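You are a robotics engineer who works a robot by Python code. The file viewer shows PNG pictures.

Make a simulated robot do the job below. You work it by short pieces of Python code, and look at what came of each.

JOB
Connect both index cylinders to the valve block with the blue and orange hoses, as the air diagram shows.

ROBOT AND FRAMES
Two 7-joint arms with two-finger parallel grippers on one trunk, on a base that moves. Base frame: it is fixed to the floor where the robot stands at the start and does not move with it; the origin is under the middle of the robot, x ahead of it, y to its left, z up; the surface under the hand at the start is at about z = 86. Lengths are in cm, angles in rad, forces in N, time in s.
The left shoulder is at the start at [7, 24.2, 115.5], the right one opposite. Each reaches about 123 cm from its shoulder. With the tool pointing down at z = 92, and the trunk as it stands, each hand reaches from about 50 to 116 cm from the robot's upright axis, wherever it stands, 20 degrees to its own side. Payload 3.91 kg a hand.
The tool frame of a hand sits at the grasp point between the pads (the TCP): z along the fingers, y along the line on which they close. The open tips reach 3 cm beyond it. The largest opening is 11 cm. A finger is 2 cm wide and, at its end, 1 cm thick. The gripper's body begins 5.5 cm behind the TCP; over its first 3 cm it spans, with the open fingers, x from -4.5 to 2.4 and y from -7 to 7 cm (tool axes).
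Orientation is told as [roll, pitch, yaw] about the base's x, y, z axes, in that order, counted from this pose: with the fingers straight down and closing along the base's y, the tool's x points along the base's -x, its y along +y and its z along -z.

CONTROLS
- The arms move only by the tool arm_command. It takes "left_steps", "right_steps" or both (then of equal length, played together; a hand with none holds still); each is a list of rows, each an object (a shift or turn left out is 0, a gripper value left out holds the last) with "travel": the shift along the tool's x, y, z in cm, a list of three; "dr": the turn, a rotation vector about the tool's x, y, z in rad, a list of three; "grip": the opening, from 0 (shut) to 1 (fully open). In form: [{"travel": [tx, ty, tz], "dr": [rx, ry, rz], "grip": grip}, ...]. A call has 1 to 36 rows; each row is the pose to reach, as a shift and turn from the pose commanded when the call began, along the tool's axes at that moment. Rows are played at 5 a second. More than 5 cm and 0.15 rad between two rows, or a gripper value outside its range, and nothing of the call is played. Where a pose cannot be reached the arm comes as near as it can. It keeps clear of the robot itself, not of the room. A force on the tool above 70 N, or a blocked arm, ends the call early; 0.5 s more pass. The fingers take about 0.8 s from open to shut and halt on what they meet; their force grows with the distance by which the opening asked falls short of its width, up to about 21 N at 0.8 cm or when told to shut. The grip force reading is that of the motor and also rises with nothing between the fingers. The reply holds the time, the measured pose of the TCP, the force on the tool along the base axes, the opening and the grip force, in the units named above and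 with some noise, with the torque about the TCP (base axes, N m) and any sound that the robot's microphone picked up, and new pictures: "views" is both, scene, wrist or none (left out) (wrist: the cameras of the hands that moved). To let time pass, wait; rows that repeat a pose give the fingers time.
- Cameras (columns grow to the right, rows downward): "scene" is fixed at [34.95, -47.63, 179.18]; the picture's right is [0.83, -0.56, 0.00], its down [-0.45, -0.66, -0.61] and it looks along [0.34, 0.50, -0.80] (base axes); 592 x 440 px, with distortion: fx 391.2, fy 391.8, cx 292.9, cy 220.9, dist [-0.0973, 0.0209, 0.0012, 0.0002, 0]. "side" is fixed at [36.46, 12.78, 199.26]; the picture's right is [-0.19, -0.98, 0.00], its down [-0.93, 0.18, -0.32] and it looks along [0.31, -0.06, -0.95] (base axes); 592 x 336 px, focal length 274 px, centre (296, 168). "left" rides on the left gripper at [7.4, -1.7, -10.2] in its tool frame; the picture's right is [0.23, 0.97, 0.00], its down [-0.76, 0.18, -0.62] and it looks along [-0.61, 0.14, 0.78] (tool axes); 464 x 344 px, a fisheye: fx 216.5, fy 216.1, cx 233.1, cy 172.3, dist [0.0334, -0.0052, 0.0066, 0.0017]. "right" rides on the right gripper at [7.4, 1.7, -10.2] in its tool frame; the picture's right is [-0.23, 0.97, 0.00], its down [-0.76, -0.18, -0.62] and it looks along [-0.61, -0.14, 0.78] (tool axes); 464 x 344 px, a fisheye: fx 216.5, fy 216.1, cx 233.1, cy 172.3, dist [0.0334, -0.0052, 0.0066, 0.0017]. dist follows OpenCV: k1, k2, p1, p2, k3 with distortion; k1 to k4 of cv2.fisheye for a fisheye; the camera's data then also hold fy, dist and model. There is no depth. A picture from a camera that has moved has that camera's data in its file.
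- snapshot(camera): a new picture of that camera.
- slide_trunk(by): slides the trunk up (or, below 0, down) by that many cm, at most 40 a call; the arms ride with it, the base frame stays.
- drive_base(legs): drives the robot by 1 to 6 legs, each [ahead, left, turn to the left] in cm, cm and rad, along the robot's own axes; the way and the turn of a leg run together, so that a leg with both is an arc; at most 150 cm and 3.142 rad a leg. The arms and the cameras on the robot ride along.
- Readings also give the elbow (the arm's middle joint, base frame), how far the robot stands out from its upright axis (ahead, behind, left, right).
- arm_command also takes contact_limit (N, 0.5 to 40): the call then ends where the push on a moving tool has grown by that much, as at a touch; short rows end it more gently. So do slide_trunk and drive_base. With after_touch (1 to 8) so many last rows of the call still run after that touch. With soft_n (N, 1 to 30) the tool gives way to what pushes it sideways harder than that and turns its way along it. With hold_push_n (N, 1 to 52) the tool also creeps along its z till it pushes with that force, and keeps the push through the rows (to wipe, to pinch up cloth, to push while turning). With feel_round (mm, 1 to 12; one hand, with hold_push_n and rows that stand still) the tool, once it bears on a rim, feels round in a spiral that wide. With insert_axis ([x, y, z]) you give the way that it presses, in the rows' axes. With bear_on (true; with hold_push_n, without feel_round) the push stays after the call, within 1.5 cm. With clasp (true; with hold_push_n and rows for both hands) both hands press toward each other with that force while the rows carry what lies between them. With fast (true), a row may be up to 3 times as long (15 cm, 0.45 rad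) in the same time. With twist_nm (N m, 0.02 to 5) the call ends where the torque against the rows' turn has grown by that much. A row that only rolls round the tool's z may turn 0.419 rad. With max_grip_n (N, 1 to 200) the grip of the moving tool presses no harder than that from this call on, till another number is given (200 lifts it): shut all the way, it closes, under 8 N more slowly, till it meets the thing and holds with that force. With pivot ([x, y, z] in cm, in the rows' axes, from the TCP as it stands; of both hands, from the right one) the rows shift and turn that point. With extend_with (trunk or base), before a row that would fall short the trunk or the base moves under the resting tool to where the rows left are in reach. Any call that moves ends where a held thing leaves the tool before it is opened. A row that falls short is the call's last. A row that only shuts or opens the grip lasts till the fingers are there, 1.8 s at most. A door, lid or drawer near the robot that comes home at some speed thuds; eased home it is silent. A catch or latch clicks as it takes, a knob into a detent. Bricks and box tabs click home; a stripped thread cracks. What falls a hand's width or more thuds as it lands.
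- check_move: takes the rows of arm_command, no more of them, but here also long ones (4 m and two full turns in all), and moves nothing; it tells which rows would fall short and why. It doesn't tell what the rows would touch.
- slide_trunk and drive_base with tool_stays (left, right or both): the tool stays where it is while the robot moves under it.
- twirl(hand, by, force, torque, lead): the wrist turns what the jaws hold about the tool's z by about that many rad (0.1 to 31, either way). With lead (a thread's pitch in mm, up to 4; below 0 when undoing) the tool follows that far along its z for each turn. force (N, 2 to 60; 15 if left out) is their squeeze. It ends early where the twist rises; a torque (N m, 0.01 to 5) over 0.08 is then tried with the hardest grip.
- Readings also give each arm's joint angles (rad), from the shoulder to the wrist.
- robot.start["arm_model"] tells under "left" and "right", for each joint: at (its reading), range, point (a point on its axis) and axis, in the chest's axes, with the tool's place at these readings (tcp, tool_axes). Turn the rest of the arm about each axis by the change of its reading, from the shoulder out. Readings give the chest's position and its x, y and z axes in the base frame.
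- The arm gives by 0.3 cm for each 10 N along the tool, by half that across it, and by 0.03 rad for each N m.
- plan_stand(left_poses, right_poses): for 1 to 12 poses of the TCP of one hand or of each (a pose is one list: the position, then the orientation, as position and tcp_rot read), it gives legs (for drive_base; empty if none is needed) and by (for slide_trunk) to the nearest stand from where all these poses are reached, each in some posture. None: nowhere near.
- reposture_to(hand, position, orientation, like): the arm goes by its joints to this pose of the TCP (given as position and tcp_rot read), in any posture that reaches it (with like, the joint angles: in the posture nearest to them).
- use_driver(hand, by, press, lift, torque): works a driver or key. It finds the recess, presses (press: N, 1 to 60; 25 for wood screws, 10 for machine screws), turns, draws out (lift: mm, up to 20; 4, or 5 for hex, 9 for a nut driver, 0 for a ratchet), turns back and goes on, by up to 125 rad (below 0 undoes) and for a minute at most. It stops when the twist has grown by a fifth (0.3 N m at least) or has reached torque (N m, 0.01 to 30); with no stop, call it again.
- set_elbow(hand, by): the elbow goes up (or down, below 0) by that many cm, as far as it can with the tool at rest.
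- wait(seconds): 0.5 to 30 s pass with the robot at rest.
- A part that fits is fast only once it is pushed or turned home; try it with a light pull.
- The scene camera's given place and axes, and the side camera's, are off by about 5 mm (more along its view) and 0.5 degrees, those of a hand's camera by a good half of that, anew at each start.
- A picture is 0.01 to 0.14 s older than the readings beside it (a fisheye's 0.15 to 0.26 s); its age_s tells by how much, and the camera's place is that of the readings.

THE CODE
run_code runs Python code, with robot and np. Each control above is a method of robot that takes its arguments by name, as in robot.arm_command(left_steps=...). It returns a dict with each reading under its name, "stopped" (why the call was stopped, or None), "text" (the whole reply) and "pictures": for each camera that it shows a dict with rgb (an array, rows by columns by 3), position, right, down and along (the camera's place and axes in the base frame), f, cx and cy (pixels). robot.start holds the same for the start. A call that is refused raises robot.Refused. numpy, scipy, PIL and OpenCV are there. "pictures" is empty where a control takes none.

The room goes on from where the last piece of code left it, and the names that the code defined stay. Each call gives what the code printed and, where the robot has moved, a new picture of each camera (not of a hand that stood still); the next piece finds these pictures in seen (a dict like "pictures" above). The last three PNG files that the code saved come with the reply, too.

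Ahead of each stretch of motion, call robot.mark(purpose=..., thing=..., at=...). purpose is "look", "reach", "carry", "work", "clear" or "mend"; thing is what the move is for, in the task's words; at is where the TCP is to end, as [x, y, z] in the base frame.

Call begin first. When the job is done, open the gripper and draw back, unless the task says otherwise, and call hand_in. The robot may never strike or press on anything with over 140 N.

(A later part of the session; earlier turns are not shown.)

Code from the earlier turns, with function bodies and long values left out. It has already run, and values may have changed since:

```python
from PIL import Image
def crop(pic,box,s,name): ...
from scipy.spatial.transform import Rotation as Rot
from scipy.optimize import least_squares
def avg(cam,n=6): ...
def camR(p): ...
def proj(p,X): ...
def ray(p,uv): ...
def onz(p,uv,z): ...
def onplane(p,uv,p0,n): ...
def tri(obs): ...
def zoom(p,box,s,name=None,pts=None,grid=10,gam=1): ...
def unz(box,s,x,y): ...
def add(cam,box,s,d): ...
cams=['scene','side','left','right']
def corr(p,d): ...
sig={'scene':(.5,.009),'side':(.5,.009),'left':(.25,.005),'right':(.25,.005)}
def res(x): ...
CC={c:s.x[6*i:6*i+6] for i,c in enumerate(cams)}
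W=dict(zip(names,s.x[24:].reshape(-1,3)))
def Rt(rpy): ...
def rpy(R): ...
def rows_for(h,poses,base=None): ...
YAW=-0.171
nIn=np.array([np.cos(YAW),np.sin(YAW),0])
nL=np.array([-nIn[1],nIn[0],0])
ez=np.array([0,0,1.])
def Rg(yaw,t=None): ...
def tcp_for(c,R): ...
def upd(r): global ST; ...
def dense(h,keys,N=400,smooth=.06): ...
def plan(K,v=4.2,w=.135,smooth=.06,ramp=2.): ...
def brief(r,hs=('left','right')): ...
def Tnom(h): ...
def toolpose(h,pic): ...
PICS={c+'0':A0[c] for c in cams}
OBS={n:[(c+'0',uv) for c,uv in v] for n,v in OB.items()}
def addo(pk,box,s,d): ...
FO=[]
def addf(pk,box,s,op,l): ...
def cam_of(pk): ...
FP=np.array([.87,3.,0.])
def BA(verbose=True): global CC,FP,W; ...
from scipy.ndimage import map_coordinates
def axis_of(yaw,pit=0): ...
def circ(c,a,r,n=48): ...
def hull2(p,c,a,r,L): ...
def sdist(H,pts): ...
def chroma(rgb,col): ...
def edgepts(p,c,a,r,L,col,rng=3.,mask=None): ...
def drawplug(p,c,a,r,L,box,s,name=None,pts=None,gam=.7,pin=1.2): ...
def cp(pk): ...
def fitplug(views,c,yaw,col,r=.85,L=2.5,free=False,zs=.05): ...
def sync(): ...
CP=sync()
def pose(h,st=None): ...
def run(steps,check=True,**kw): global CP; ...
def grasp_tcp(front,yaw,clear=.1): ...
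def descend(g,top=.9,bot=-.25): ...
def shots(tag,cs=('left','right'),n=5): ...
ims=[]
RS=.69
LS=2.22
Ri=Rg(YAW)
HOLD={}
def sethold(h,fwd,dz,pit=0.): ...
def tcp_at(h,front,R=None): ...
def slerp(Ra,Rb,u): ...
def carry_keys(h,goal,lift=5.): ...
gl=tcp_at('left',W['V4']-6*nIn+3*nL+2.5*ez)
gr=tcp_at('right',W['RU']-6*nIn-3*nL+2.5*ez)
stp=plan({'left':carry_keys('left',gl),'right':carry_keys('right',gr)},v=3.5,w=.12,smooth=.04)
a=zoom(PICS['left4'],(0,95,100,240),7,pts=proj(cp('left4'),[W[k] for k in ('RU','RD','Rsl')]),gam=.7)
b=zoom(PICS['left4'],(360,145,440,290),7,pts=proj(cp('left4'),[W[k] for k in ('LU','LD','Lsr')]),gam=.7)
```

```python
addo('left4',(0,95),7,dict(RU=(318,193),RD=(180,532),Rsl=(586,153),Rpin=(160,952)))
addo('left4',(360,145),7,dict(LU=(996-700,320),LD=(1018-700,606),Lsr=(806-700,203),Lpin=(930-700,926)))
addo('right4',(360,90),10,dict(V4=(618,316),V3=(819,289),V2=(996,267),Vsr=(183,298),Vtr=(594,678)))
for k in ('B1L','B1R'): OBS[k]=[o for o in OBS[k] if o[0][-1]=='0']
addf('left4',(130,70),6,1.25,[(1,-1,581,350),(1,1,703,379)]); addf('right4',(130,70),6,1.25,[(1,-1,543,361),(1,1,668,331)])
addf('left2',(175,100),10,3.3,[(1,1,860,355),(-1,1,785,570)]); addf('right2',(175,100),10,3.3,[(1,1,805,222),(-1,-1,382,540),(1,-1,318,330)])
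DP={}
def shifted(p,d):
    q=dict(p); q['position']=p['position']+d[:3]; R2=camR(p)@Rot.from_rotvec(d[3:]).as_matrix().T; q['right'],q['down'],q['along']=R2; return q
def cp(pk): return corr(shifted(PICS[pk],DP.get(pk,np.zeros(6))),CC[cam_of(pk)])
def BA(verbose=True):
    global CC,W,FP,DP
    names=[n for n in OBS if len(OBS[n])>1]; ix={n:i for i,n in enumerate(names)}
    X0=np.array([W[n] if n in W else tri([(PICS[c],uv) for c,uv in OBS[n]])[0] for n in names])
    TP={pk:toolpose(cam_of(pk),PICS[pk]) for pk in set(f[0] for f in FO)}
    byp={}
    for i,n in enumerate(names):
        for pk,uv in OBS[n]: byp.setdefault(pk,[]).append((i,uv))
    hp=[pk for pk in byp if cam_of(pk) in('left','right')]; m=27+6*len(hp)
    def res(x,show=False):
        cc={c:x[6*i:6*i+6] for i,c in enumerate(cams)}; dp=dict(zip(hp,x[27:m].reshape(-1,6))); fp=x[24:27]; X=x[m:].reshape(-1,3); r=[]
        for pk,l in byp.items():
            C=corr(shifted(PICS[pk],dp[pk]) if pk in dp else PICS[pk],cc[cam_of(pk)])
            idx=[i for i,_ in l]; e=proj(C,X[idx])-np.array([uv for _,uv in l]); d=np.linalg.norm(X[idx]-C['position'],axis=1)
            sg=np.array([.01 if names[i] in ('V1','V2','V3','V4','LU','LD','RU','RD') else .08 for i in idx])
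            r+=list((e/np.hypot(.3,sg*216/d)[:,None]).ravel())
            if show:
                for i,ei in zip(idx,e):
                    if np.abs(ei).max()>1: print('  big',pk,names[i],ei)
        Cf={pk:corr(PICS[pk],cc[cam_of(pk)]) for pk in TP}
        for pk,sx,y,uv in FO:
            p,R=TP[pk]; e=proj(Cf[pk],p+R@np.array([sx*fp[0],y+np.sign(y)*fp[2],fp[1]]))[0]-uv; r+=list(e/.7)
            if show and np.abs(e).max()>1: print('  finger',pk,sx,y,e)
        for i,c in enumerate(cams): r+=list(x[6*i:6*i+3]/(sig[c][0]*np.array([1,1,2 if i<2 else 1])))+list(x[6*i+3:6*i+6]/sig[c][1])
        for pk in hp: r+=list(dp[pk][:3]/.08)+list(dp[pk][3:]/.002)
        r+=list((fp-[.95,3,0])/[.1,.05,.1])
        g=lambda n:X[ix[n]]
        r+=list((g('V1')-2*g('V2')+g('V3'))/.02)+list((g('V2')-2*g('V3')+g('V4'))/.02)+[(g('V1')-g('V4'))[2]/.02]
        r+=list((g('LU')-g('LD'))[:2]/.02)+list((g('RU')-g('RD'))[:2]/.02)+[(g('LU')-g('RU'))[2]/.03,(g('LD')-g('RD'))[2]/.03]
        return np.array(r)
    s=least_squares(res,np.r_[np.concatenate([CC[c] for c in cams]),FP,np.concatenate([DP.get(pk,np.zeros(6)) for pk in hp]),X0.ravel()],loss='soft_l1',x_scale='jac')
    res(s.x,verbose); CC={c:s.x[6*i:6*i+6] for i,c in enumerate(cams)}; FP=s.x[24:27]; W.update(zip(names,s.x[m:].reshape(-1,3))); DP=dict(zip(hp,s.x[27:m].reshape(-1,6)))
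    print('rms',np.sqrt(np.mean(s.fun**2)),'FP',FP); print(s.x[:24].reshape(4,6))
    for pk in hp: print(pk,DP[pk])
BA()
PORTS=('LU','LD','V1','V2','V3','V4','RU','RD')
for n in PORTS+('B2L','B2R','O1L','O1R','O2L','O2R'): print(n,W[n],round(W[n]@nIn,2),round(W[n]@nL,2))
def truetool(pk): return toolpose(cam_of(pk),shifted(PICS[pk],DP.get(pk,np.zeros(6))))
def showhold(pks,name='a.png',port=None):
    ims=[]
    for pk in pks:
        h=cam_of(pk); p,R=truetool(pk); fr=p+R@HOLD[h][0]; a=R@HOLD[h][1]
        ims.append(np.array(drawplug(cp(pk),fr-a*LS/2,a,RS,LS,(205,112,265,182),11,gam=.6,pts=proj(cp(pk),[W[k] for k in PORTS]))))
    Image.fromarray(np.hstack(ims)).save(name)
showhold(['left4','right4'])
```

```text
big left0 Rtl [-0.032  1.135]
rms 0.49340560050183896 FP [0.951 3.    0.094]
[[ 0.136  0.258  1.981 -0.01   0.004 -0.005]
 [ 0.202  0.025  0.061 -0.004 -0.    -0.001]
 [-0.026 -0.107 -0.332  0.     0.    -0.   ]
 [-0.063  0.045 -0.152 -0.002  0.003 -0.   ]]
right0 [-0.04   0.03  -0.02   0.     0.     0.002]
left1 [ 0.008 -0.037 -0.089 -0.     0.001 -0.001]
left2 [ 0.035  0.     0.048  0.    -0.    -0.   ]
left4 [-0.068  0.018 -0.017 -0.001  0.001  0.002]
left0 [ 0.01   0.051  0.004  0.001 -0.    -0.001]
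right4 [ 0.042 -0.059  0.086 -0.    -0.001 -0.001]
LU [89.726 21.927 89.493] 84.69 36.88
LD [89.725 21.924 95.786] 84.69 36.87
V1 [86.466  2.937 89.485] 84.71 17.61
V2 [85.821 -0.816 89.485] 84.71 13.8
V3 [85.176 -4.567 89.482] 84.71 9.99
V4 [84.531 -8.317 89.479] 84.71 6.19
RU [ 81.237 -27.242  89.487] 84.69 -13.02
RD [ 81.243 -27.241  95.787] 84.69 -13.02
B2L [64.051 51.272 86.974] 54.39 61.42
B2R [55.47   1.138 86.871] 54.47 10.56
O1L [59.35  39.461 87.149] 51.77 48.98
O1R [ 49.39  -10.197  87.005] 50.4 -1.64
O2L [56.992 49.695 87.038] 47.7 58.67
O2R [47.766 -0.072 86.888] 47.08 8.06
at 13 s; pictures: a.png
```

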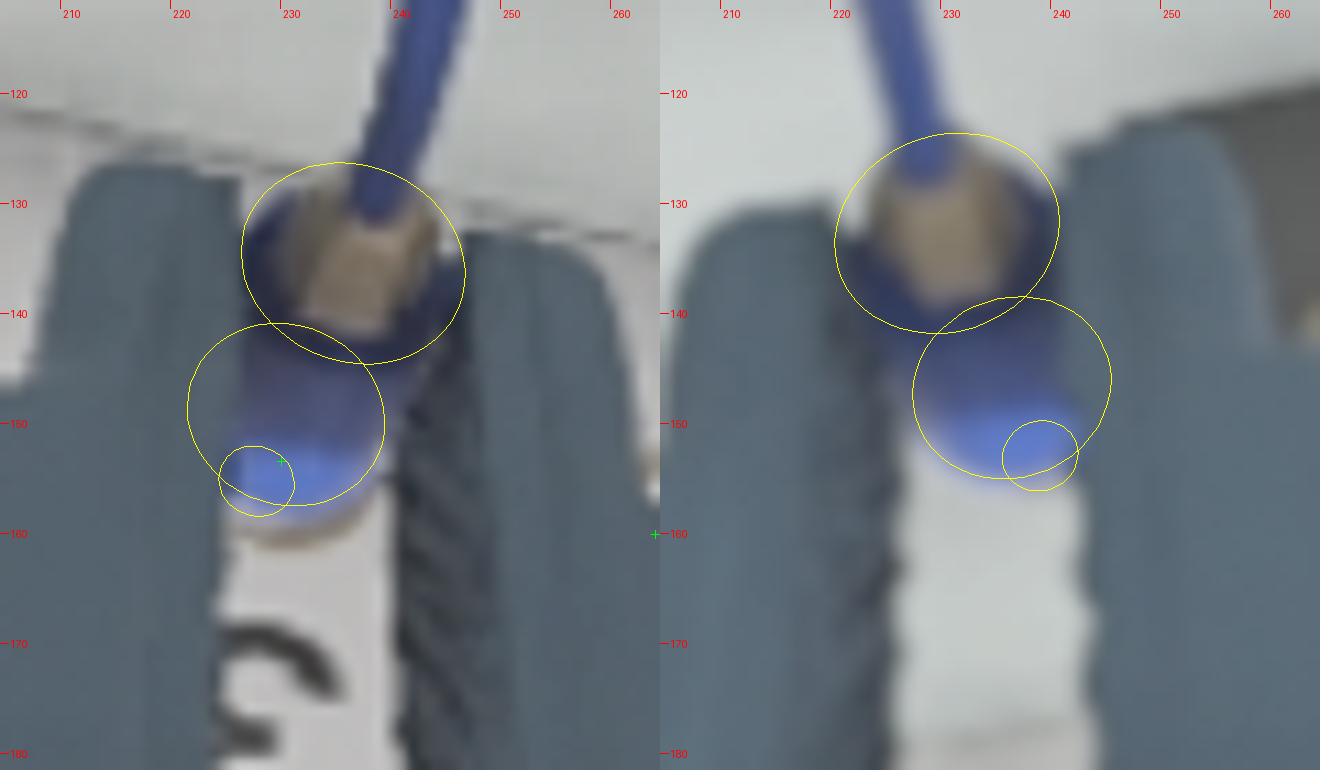

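```python
def usefit(tag):
    for h in ('left','right'):
        if h+str(tag) in DP: CP[h]=truetool(h+str(tag))
usefit(4)
def lineup(pl,pr,d=1.9):
    K={}
    for h,k in (('left',pl),('right',pr)):
        if k is None: continue
        g=tcp_at(h,W[k]-d*nIn); K[h]=[(.75,g-1.2*nIn,Ri,None),(1,g,Ri,None)]
    return K,plan(K,v=1.6,smooth=.1,ramp=1.5)
K,stp=lineup('V4','RU')
robot.mark(purpose='carry',thing='blue hose to valve port 4 and RIGHT UP',at=[float(x) for x in K['left'][-1][1]])
r=run(stp)
shots(5)
ims=[np.array(zoom(PICS[h+'5'],(150,100,330,215),7,pts=proj(cp(h+'5'),[W[k] for k in PORTS+('Rsl','Rsr','Vsr')]),gam=.7)) for h in ('left','right')]
Image.fromarray(ims[0]).save('a.png');Image.fromarray(ims[1]).save('b.png')
```

```text
t 14.6 stopped None
left [80.01, -7.67, 91.79] [0.002, -0.562, -0.169] F [-1.5, 0.4, -0.5] open 1.25 20.4 q [1.773, 0.372, -1.93, 1.838, 1.08, -1.126, 1.475]
right [76.38, -26.67, 92.11] [-0.003, -0.558, -0.169] F [0.8, 0.6, 0.4] open 1.25 21.0 q [1.911, 0.916, -2.115, 2.091, -2.128, 1.138, -1.628]
   left cam pose [79.956 -7.54  91.898] [ 0.001 -0.561 -0.172] minus aim [-0.122  0.007 -0.001]
   right cam pose [ 76.356 -26.421  91.974] [-0.001 -0.559 -0.169] minus aim [-0.3    0.03   0.027]
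at 15 s; pictures: scene, right, left, side, a.png, b.png
```

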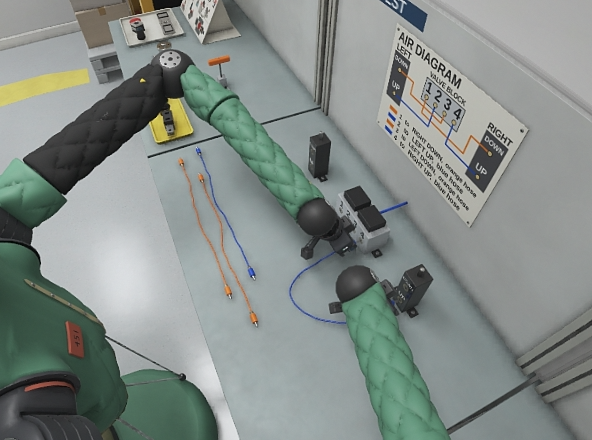

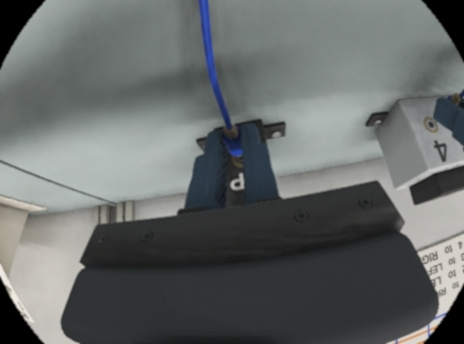

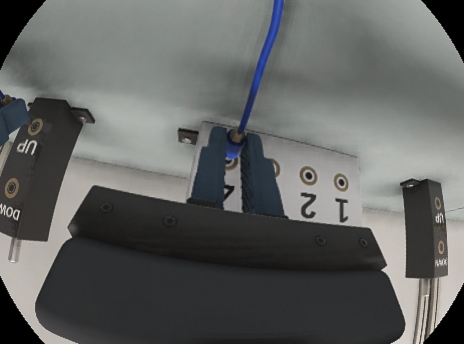

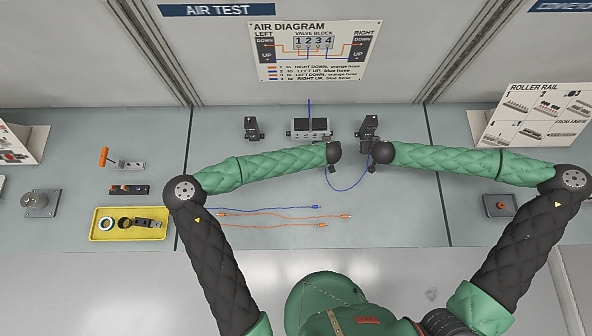

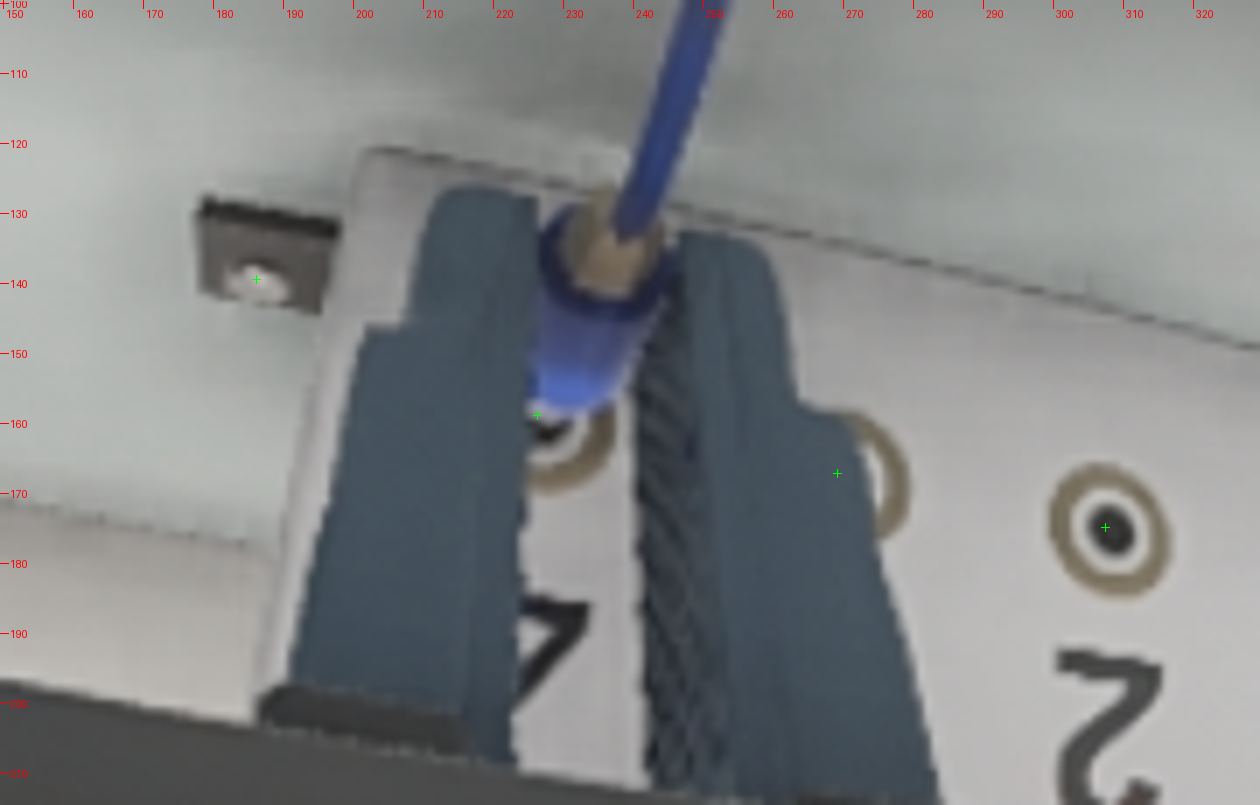

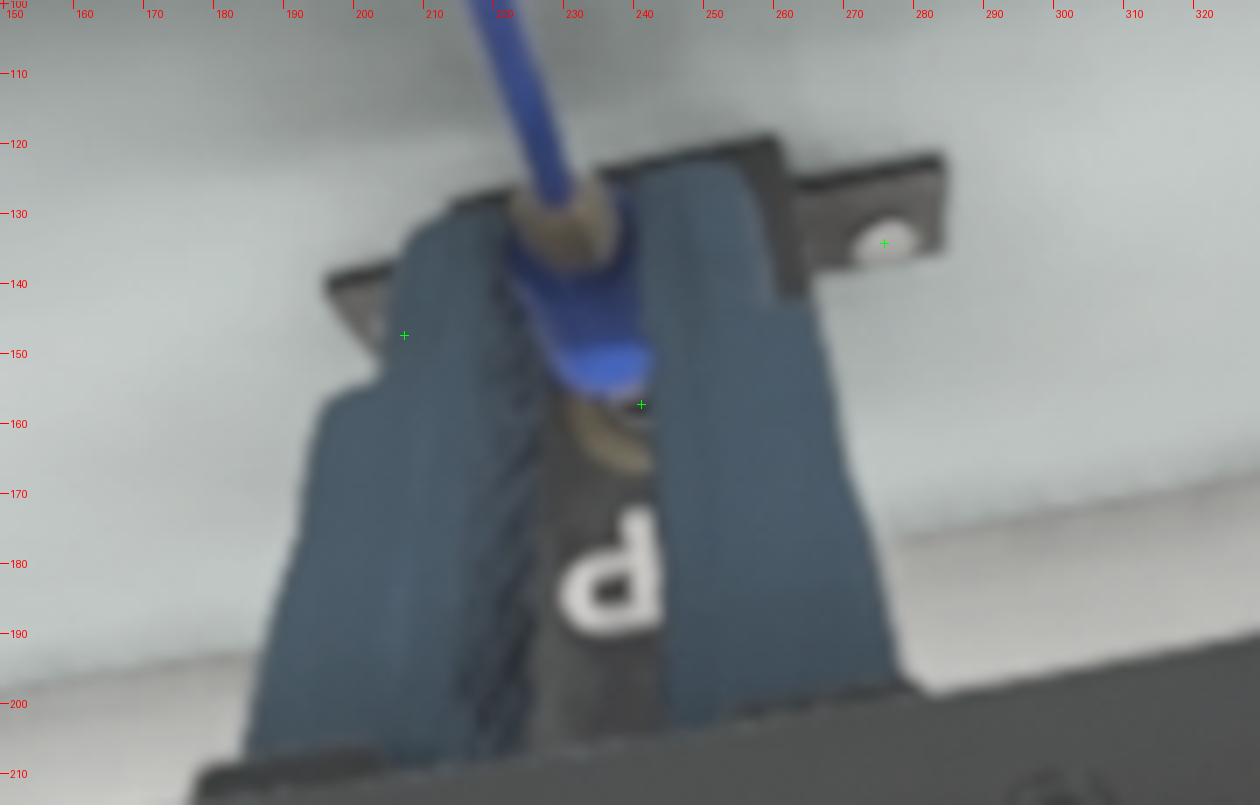

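```python
def ringfit(pk,k,r_out=.80,dbg=False):
    """sub-pixel shift of the brass ring against its prediction"""
    p=cp(pk); f=p['rgb'].astype(float); C=(f[...,0]-f[...,2])/(f.mean(2)+30)
    P0=proj(p,np.r_[circ(W[k],nIn,.68,40)]); Pi=proj(p,circ(W[k],nIn,.40,40)); Po=proj(p,circ(W[k],nIn,.98,40))
    best=[]
    for du in np.arange(-4,4.01,.2):
        for dv in np.arange(-4,4.01,.2):
            g=lambda P:map_coordinates(C,[P[:,1]+dv,P[:,0]+du],order=1)
            a,b,c=g(P0),g(Pi),g(Po); best.append((np.clip(np.minimum(a-b,a-c),0,None).mean(),du,dv))
    s,du,dv=max(best); return proj(p,W[k])[0]+[du,dv],s,(round(du,1),round(dv,1))
for pk,ks in (('left5',('V1','V2','V3','V4','LU','LD','RU','RD')),('right5',('RU','V4')),('left4',('V1','V4','RU')),('right4',('RU','V4'))):
    for k in ks: print(pk,k,*ringfit(pk,k))
def plugpts(pk):
    h=cam_of(pk); p,R=truetool(pk); return p+R@HOLD[h][0],R@HOLD[h][1]
fr,a=plugpts('right5'); i1=drawplug(cp('left5'),fr-a*LS/2,a,RS,LS,(0,85,60,145),11,gam=.7,pts=proj(cp('left5'),[W['RU']]))
fr,a=plugpts('left5'); i2=drawplug(cp('right5'),fr-a*LS/2,a,RS,LS,(404,85,464,145),11,gam=.7,pts=proj(cp('right5'),[W['V4']]))
Image.fromarray(np.hstack([np.array(i1),np.array(i2)])).save('a.png')
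```

```text
left5 V1 [340.855 182.267] 0.10633362756256792 (np.float64(0.8), np.float64(0.8))
left5 V2 [308.229 175.592] 0.1214790840936418 (np.float64(0.8), np.float64(0.8))
left5 V3 [270.937 167.76 ] 0.06487675731602127 (np.float64(1.8), np.float64(0.6))
left5 V4 [227.347 160.509] 0.06292285958261365 (np.float64(1.0), np.float64(1.6))
left5 LU [437.393 202.694] 0.017867793792972656 (np.float64(1.0), np.float64(0.4))
left5 LD [441.825 246.62 ] 0.019958792716704525 (np.float64(2.0), np.float64(0.6))
left5 RU [ 34.937 126.702] 0.05611583103459359 (np.float64(-1.0), np.float64(0.8))
left5 RD [ 11.612 187.777] 0.07138022656525962 (np.float64(-0.8), np.float64(0.8))
right5 RU [240.951 156.653] 0.029839997233415683 (np.float64(-0.2), np.float64(-0.6))
right5 V4 [430.348 124.514] 0.0696030186376578 (np.float64(1.2), np.float64(-0.8))
left4 V1 [295.296 166.65 ] 0.1019005342512079 (np.float64(0.0), np.float64(0.2))
left4 V4 [194.615 146.571] 0.10032173561072413 (np.float64(-0.2), np.float64(-0.2))
left4 RU [ 44.982 122.29 ] 0.05153217721443867 (np.float64(0.0), np.float64(0.2))
right4 RU [271.653 144.897] 0.05605448336922465 (np.float64(0.4), np.float64(-0.2))
right4 V4 [421.507 121.362] 0.05204184109964074 (np.float64(0.2), np.float64(0.2))
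at 15 s; pictures: a.png
```

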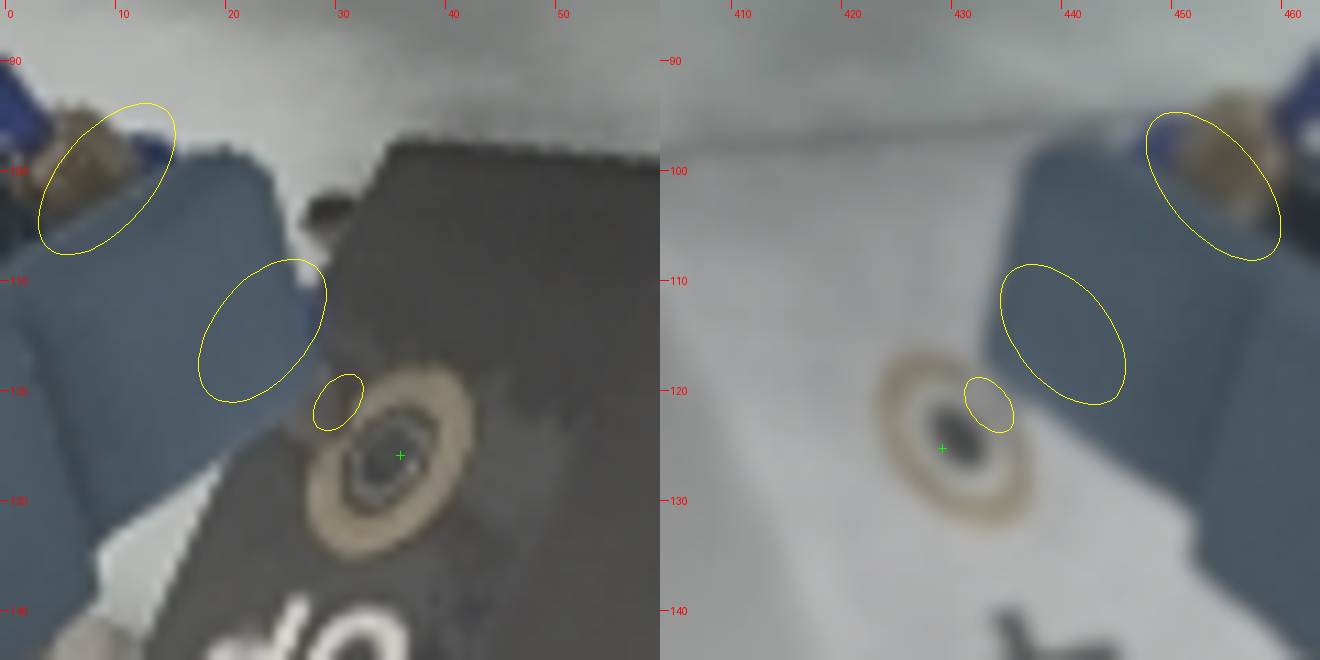

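```python
def localize(pk,ks,extra=()):
    ob=[]
    for k in ks:
        uv,s,d=ringfit(pk,k); ob.append((W[k],uv)); print('  ',pk,k,round(s,3),float(d[0]),float(d[1]))
    ob+=list(extra); h=cam_of(pk)
    def f(d):
        C=corr(shifted(PICS[pk],d),CC[h]); return np.r_[np.concatenate([(proj(C,X)[0]-uv)/.4 for X,uv in ob]),d[:3]/.09,d[3:]/.002]
    s=least_squares(f,np.zeros(6),loss='soft_l1',x_scale=[1,1,1,.02,.02,.02]); DP[pk]=s.x; CP[h]=truetool(pk); print('  ',pk,'shift',s.x,'res',s.fun[:-6]*.4)
def offs(h,k):
    p,R=CP[h]; fr=p+R@HOLD[h][0]; a=R@HOLD[h][1]; d=fr-W[k]
    print(h,k,'front: along %.2f lat %.2f z %.2f'%(d@nIn,d@nL,d[2]),'axis lat %.3f z %.3f'%(a@nL,a[2])); return d
localize('left5',('V1','V2','RU','RD')); localize('right5',('RU','V4'),[(W['Rsl'],unz((150,100),7,886,241))])
offs('left','V4'); offs('right','RU')
def pushrows(h,k,ds):
    R=CP[h][1]; return {h+'_steps':rows_for(h,[(tcp_at(h,W[k]+d*nIn,R),R) for d in ds])}
robot.mark(purpose='work',thing='blue hose plug into valve port 4',at=[float(x) for x in tcp_at('left',W['V4'])])
r=run(pushrows('left','V4',[-1.75,-1.5,-1.25,-1.05,-.85,-.65,-.45,-.25,-.1,.05,.2]),contact_limit=8)
offs('left','V4'); print(r['text'])
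```

```text
left5 V1 0.106 0.8 0.8
   left5 V2 0.121 0.8 0.8
   left5 RU 0.056 -1.0 0.8
   left5 RD 0.071 -0.8 0.8
   left5 shift [ 0.087 -0.032 -0.101  0.     0.    -0.   ] res [-0.052 -0.033 -0.14   0.001  0.223 -0.216 -0.017  0.149]
   right5 RU 0.03 -0.2 -0.6
   right5 V4 0.07 1.2 -0.8
   right5 shift [ 0.134 -0.024 -0.012 -0.     0.    -0.001] res [ 0.158  0.094 -0.248  0.152 -0.053 -0.229]
left V4 front: along -1.93 lat -0.03 z -0.10 axis lat -0.000 z 0.002
right RU front: along -2.06 lat -0.03 z 0.02 axis lat 0.001 z 0.001
t 16.8 stopped stopped in row 9 (left hand): the force on the tool changed by as much as was asked; the commanded pose now lies on the row's line, as far along as the tool got
left [81.4, -7.79, 91.87] [-0.001, -0.554, -0.17] F [-1.9, 0.8, -1.6] open 1.25 21.3 q [1.765, 0.363, -1.929, 1.801, 1.096, -1.112, 1.447]
   left cam pose [81.374 -7.663 91.939] [-0.001 -0.555 -0.17 ] minus aim [-0.767  0.242  0.046]
left V4 front: along -0.61 lat 0.11 z 0.03 axis lat 0.001 z -0.004
time: 16.8
left_position: [81.4, -7.79, 91.87]
left_tcp_rot: [-0.001, -0.554, -0.17]
left_force: [-1.9, 0.8, -1.6]
left_ft_torque: [0.03, 0.12, 0.03]
left_opening: 1.25
left_grasp_force: 21.3
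left_joint angles: [1.765, 0.363, -1.929, 1.801, 1.096, -1.112, 1.447]
left_elbow: [57.97, 40.24, 123.92]
right_position: [76.41, -26.65, 92.09]
right_tcp_rot: [-0.003, -0.558, -0.169]
right_force: [0.0, 0.1, -0.7]
right_ft_torque: [0.0, -0.02, -0.03]
right_opening: 1.25
right_grasp_force: 21.0
right_joint angles: [1.908, 0.916, -2.115, 2.089, -2.131, 1.136, -1.627]
right_elbow: [40.93, -65.32, 125.27]
left joints allow a turn about the tool's z of: [4.712, -2.793]
trunk travel left (down, up): [-59.9, 34.1]
robot x, y, heading: [0.07, 0.27, 0.001]
stands out: [83.9, 27.0, 48.3, 74.8]
chest position: [1.04, -0.23, 115.27]
chest axes: [[0.9999, 0.0, -0.0101], [0.0, 1.0, 0.0021], [0.0101, -0.0021, 0.9999]]
stopped in row 9 (left hand): the force on the tool changed by as much as was asked; the commanded pose now lies on the row's line, as far along as the tool got
at 17 s; pictures: scene, left, side
```

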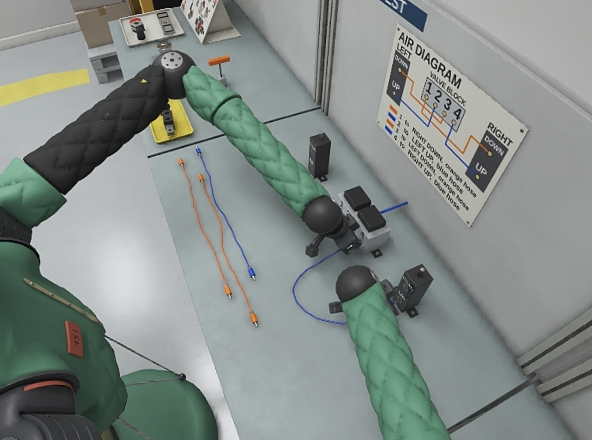

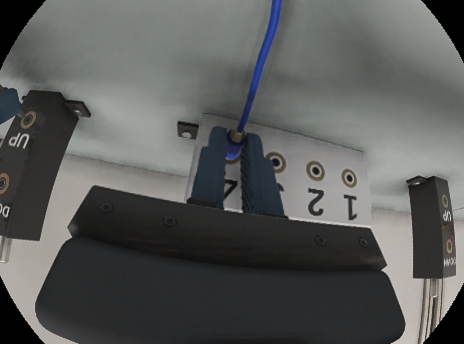

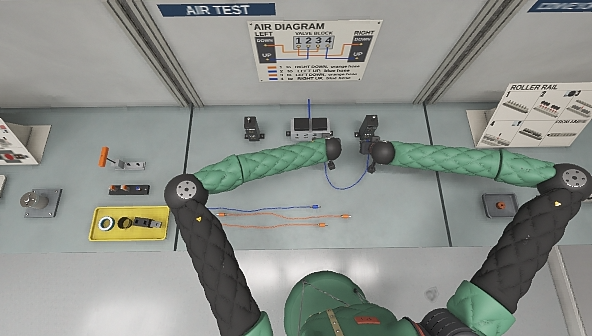

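```python
shots(6)
localize('left6',('V1','V2','V3','RU','RD')); offs('left','V4')
showhold(['left5','left6'])
fr,a=plugpts('left6'); drawplug(cp('right6'),fr-a*LS/2,a,RS,LS,(404,85,464,145),12,'b.png',gam=.7,pts=proj(cp('right6'),[W['V4']]))
shots(6,('scene','side'))
zoom(PICS['scene6'],(330,215,390,265),14,'c.png')
```

```text
left6 V1 0.117 1.0 0.8
   left6 V2 0.129 1.2 1.0
   left6 V3 0.111 2.0 0.8
   left6 RU 0.059 0.6 1.4
   left6 RD 0.067 0.6 1.0
   left6 shift [-0.017 -0.117 -0.057  0.001  0.    -0.001] res [ 0.111 -0.009  0.079 -0.108 -0.581  0.181  0.003 -0.534  0.084  0.131]
left V4 front: along -0.61 lat -0.02 z -0.03 axis lat -0.000 z -0.004
at 17 s; pictures: a.png, b.png, c.png
```

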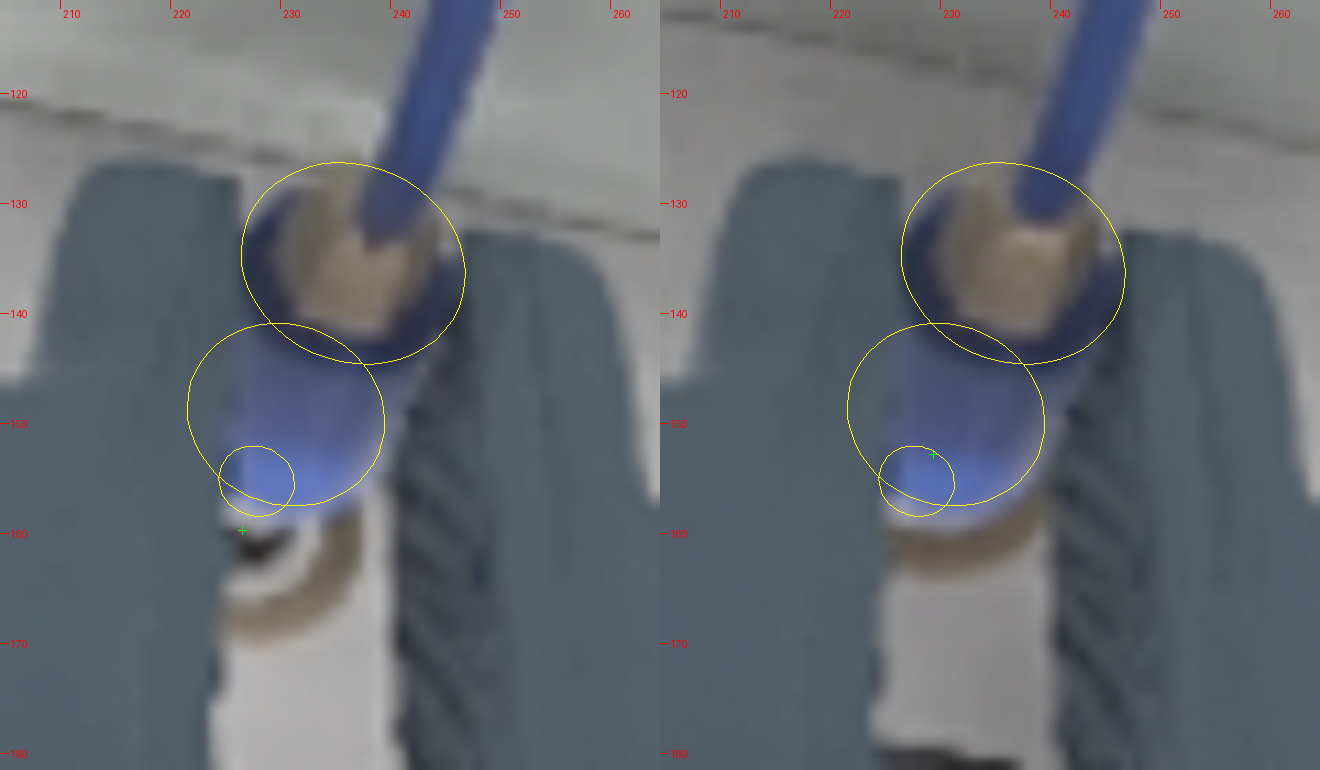

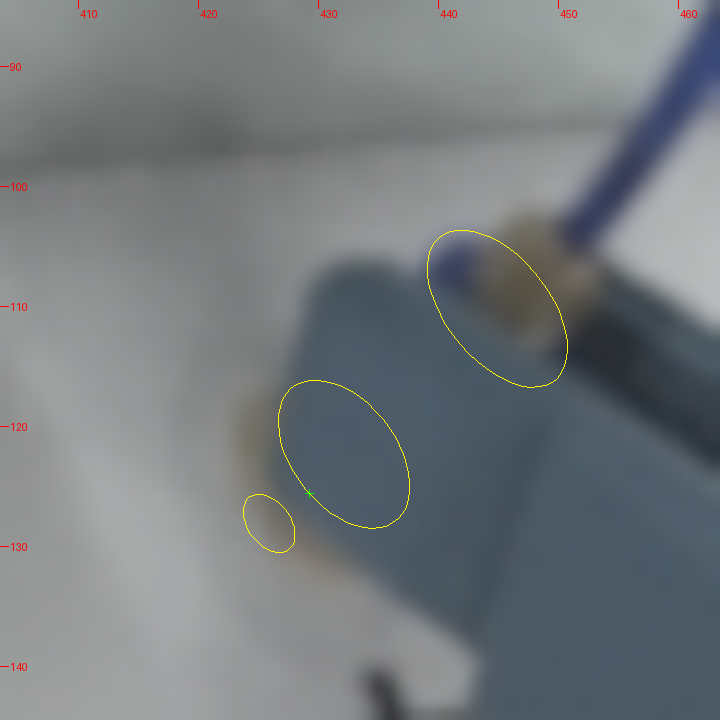

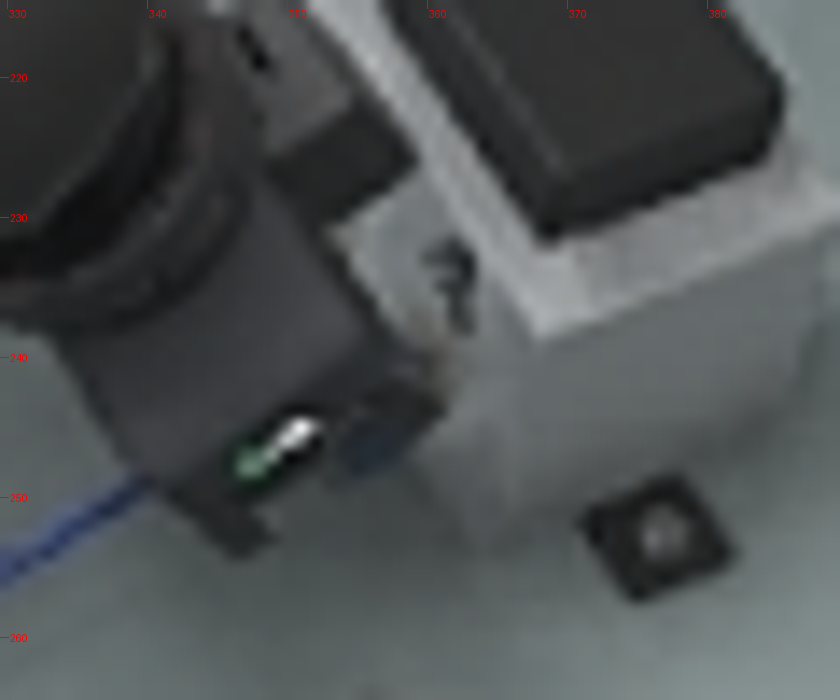

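```python
def straight(h,ds,grip=None):
    p,R=CP[h]; return {h+'_steps':rows_for(h,[(p+d*nIn,R,grip) for d in ds])}
r=run(straight('left',[.2,.4,.55,.7,.85,1.0,1.1,1.1]),contact_limit=20)
shots(7,('left',)); localize('left7',('V1','V2','V3','RU','RD')); offs('left','V4'); print(r['text'])
showhold(['left6','left7'])
```

```text
t 18.6 stopped None
left [81.93, -7.89, 91.89] [-0.001, -0.542, -0.17] F [-16.9, 6.8, -0.5] open 1.25 21.4 q [1.759, 0.356, -1.923, 1.777, 1.117, -1.114, 1.422]
   left cam pose [81.951 -7.952 91.853] [-0.    -0.544 -0.171] minus aim [-0.487  0.021 -0.024]
   left7 V1 0.115 -1.0 -0.4
   left7 V2 0.135 -1.0 -0.4
   left7 V3 0.125 -0.4 -0.6
   left7 RU 0.063 -0.2 0.2
   left7 RD 0.039 0.6 -1.2
   left7 shift [-0.052  0.047  0.054 -0.    -0.     0.   ] res [ 0.162 -0.047  0.161 -0.067 -0.373  0.13   0.468 -0.473 -0.267  0.646]
left V4 front: along -0.08 lat -0.04 z -0.03 axis lat 0.001 z -0.015
time: 18.6
left_position: [81.93, -7.89, 91.89]
left_tcp_rot: [-0.001, -0.542, -0.17]
left_force: [-16.9, 6.8, -0.5]
left_ft_torque: [0.15, 0.37, 0.11]
left_opening: 1.25
left_grasp_force: 21.4
left_joint angles: [1.759, 0.356, -1.923, 1.777, 1.117, -1.114, 1.422]
left_elbow: [58.06, 40.09, 124.07]
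right_position: [76.37, -26.64, 92.14]
right_tcp_rot: [-0.003, -0.558, -0.169]
right_force: [-0.1, -0.7, -0.5]
right_ft_torque: [-0.01, 0.0, 0.02]
right_opening: 1.25
right_grasp_force: 21.1
right_joint angles: [1.906, 0.915, -2.117, 2.087, -2.131, 1.134, -1.628]
right_elbow: [41.18, -64.84, 125.02]
left joints allow a turn about the tool's z of: [4.712, -2.793]
trunk travel left (down, up): [-59.9, 34.1]
robot x, y, heading: [0.06, 0.27, 0.001]
stands out: [84.5, 27.0, 48.0, 74.7]
chest position: [0.82, -0.22, 115.2]
chest axes: [[1.0, 0.0002, -0.0085], [-0.0002, 1.0, 0.0016], [0.0085, -0.0016, 1.0]]
heard: snap
at 19 s; pictures: scene, left, side, a.png
```

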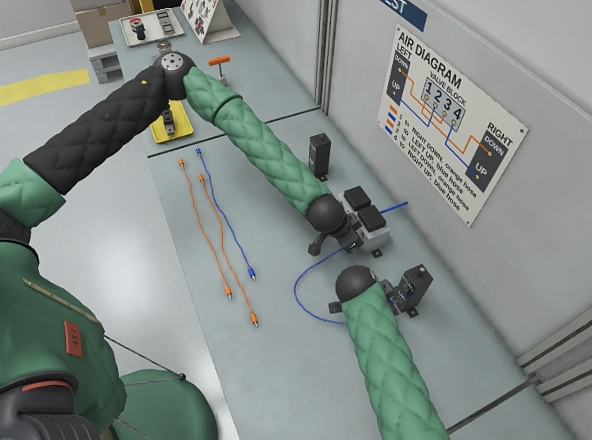

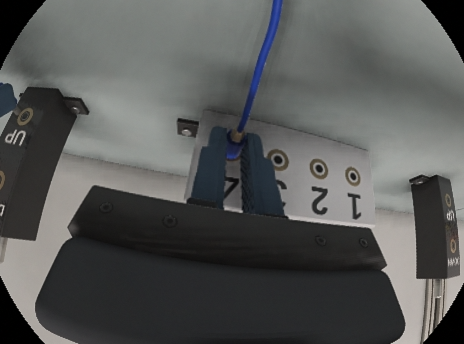

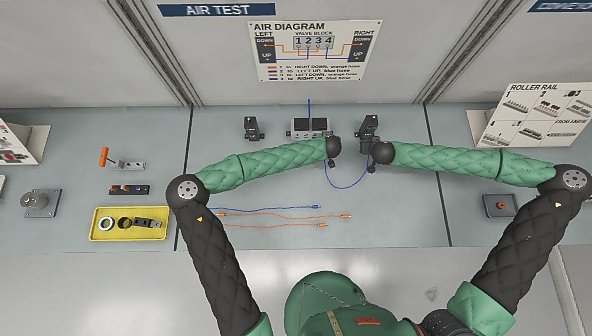

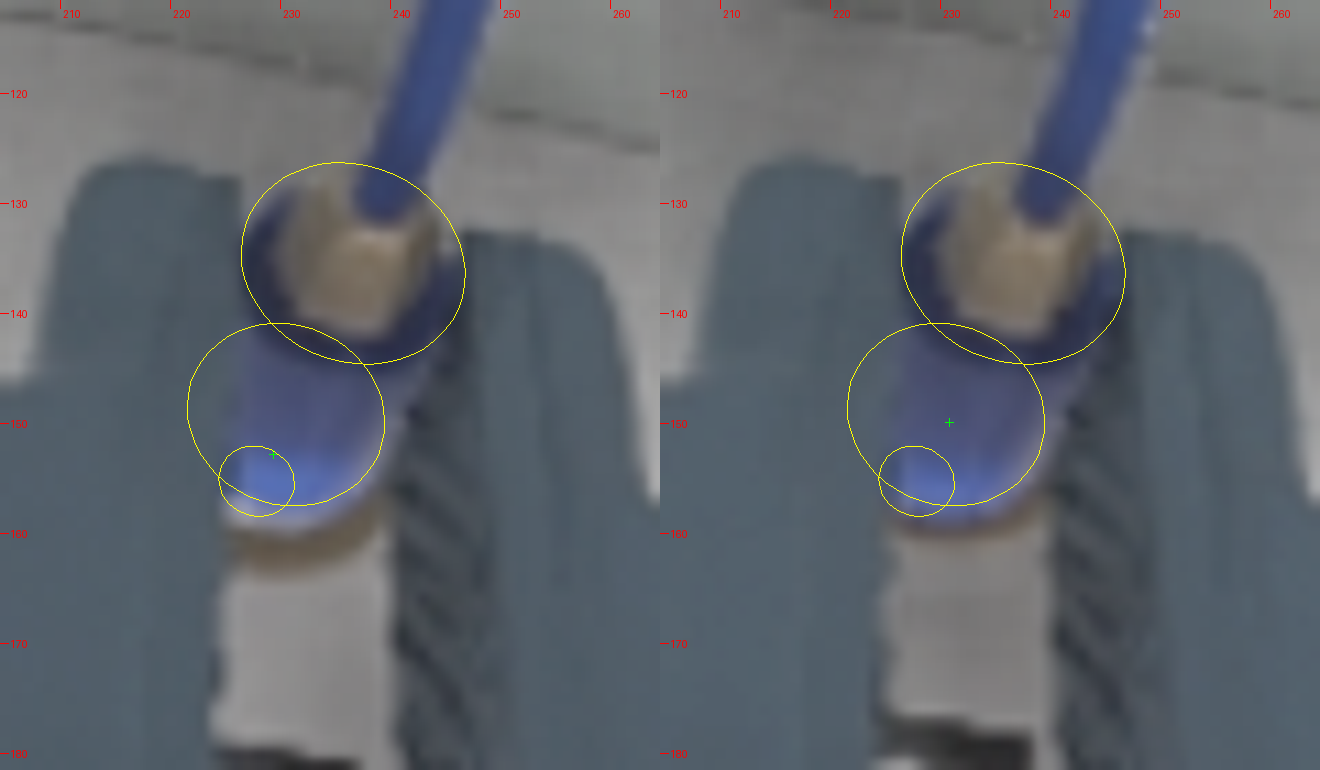

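```python
robot.mark(purpose='work',thing='light pull on the plug in valve port 4',at=[float(x) for x in CP['left'][0]])
r=run(straight('left',[-.3,-.55,-.66,-.66,-.66]),check=False)
shots(8); localize('left8',('V1','V2','V3','RU','RD')); offs('left','V4')
localize('right8',('RU',),[(W['Rsl'],unz((150,100),7,886,241))]); offs('right','RU')
showhold(['left8','right8'])
```

```text
t 19.6 stopped None
left [81.9, -7.88, 91.84] [0.0, -0.556, -0.168] F [2.4, 2.1, -1.3] open 1.25 20.4 q [1.759, 0.361, -1.923, 1.791, 1.093, -1.114, 1.44]
   left cam pose [81.848 -7.946 91.783] [-0.002 -0.558 -0.168] minus aim [ 0.598 -0.159 -0.126]
   left8 V1 0.12 -0.4 -1.0
   left8 V2 0.13 -0.6 -1.2
   left8 V3 0.121 -0.2 -1.4
   left8 RU 0.064 -0.2 -0.4
   left8 RD 0.042 -0.2 -1.2
   left8 shift [ 0.02   0.038  0.079  0.001 -0.     0.   ] res [ 0.032 -0.08   0.182  0.056 -0.253  0.21   0.084 -0.427  0.022  0.232]
left V4 front: along -0.07 lat -0.04 z -0.03 axis lat 0.002 z -0.000
   right8 RU 0.033 -0.2 -0.8
   right8 shift [ 0.028 -0.011  0.04  -0.    -0.    -0.   ] res [ 0.183  0.147 -0.217 -0.074]
right RU front: along -2.13 lat -0.02 z 0.04 axis lat 0.002 z 0.001
at 20 s; pictures: scene, side, a.png
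```

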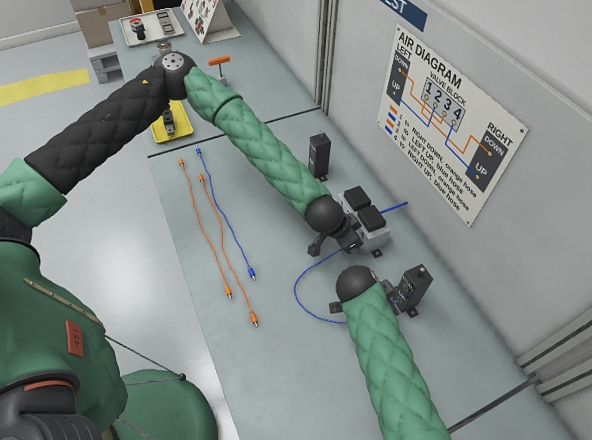

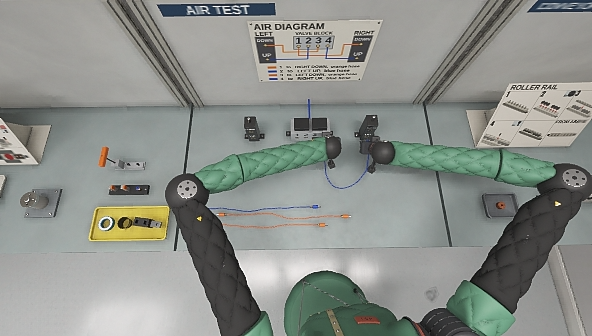

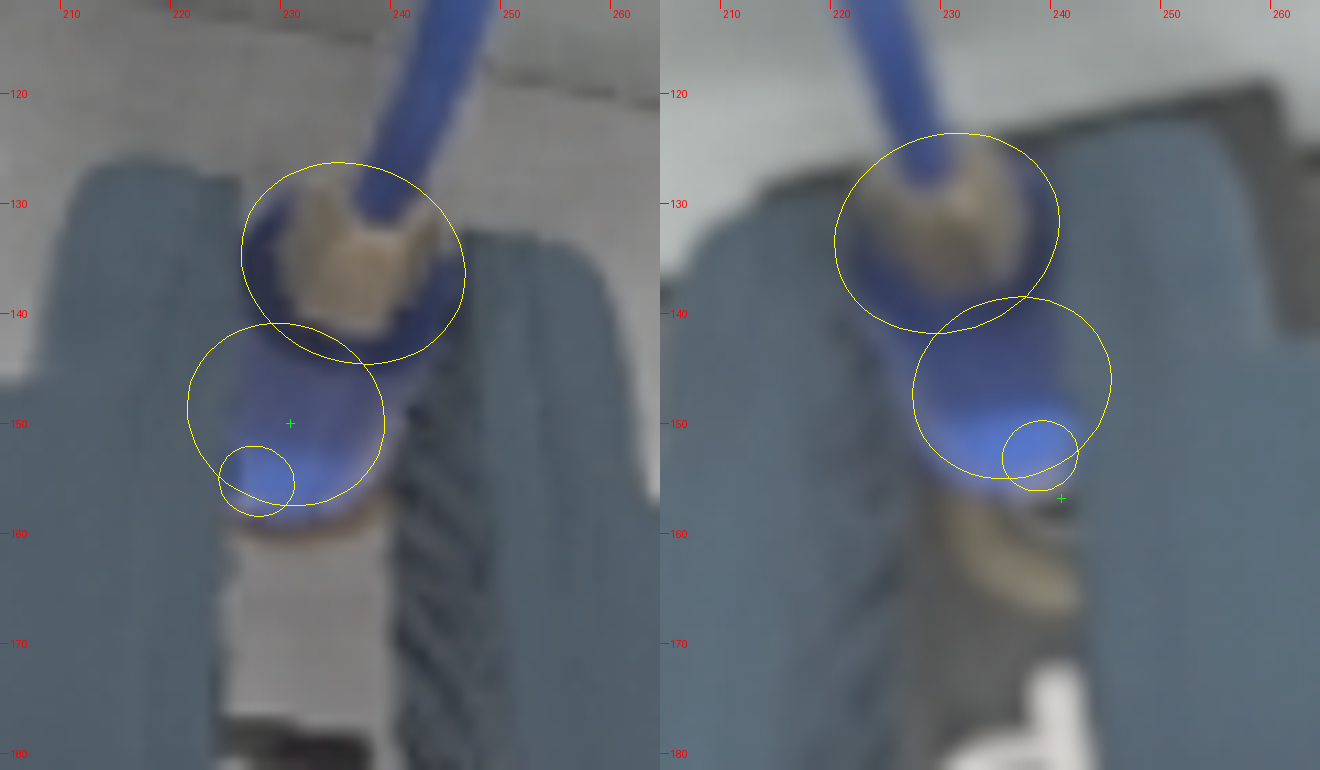

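```python
robot.mark(purpose='work',thing='blue hose plug into RIGHT UP',at=[float(x) for x in tcp_at('right',W['RU'])])
PUSH=[-1.75,-1.45,-1.2,-.95,-.7,-.45,-.2,0,.2,.35,.45,.45]
r=run(pushrows('right','RU',PUSH),contact_limit=20); print(r.get('heard'))
shots(9); offs('right','RU'); showhold(['right8','right9'])
zoom(PICS['right9'],(150,100,330,215),7,'b.png',pts=proj(cp('right9'),[W[k] for k in PORTS+('Rsl','Rsr','Vsr')]),gam=.7)
```

```text
t 22.2 stopped None
right [78.36, -26.8, 91.95] [-0.002, -0.546, -0.164] F [-15.4, 4.6, 0.0] open 1.25 20.6 q [1.899, 0.902, -2.107, 2.037, -2.096, 1.114, -1.676]
   right cam pose [ 78.385 -26.722  91.98 ] [-0.002 -0.546 -0.162] minus aim [-0.585  0.129  0.035]
snap
right RU front: along -0.18 lat 0.05 z -0.00 axis lat 0.008 z -0.013
at 22 s; pictures: scene, right, side, a.png, b.png
```

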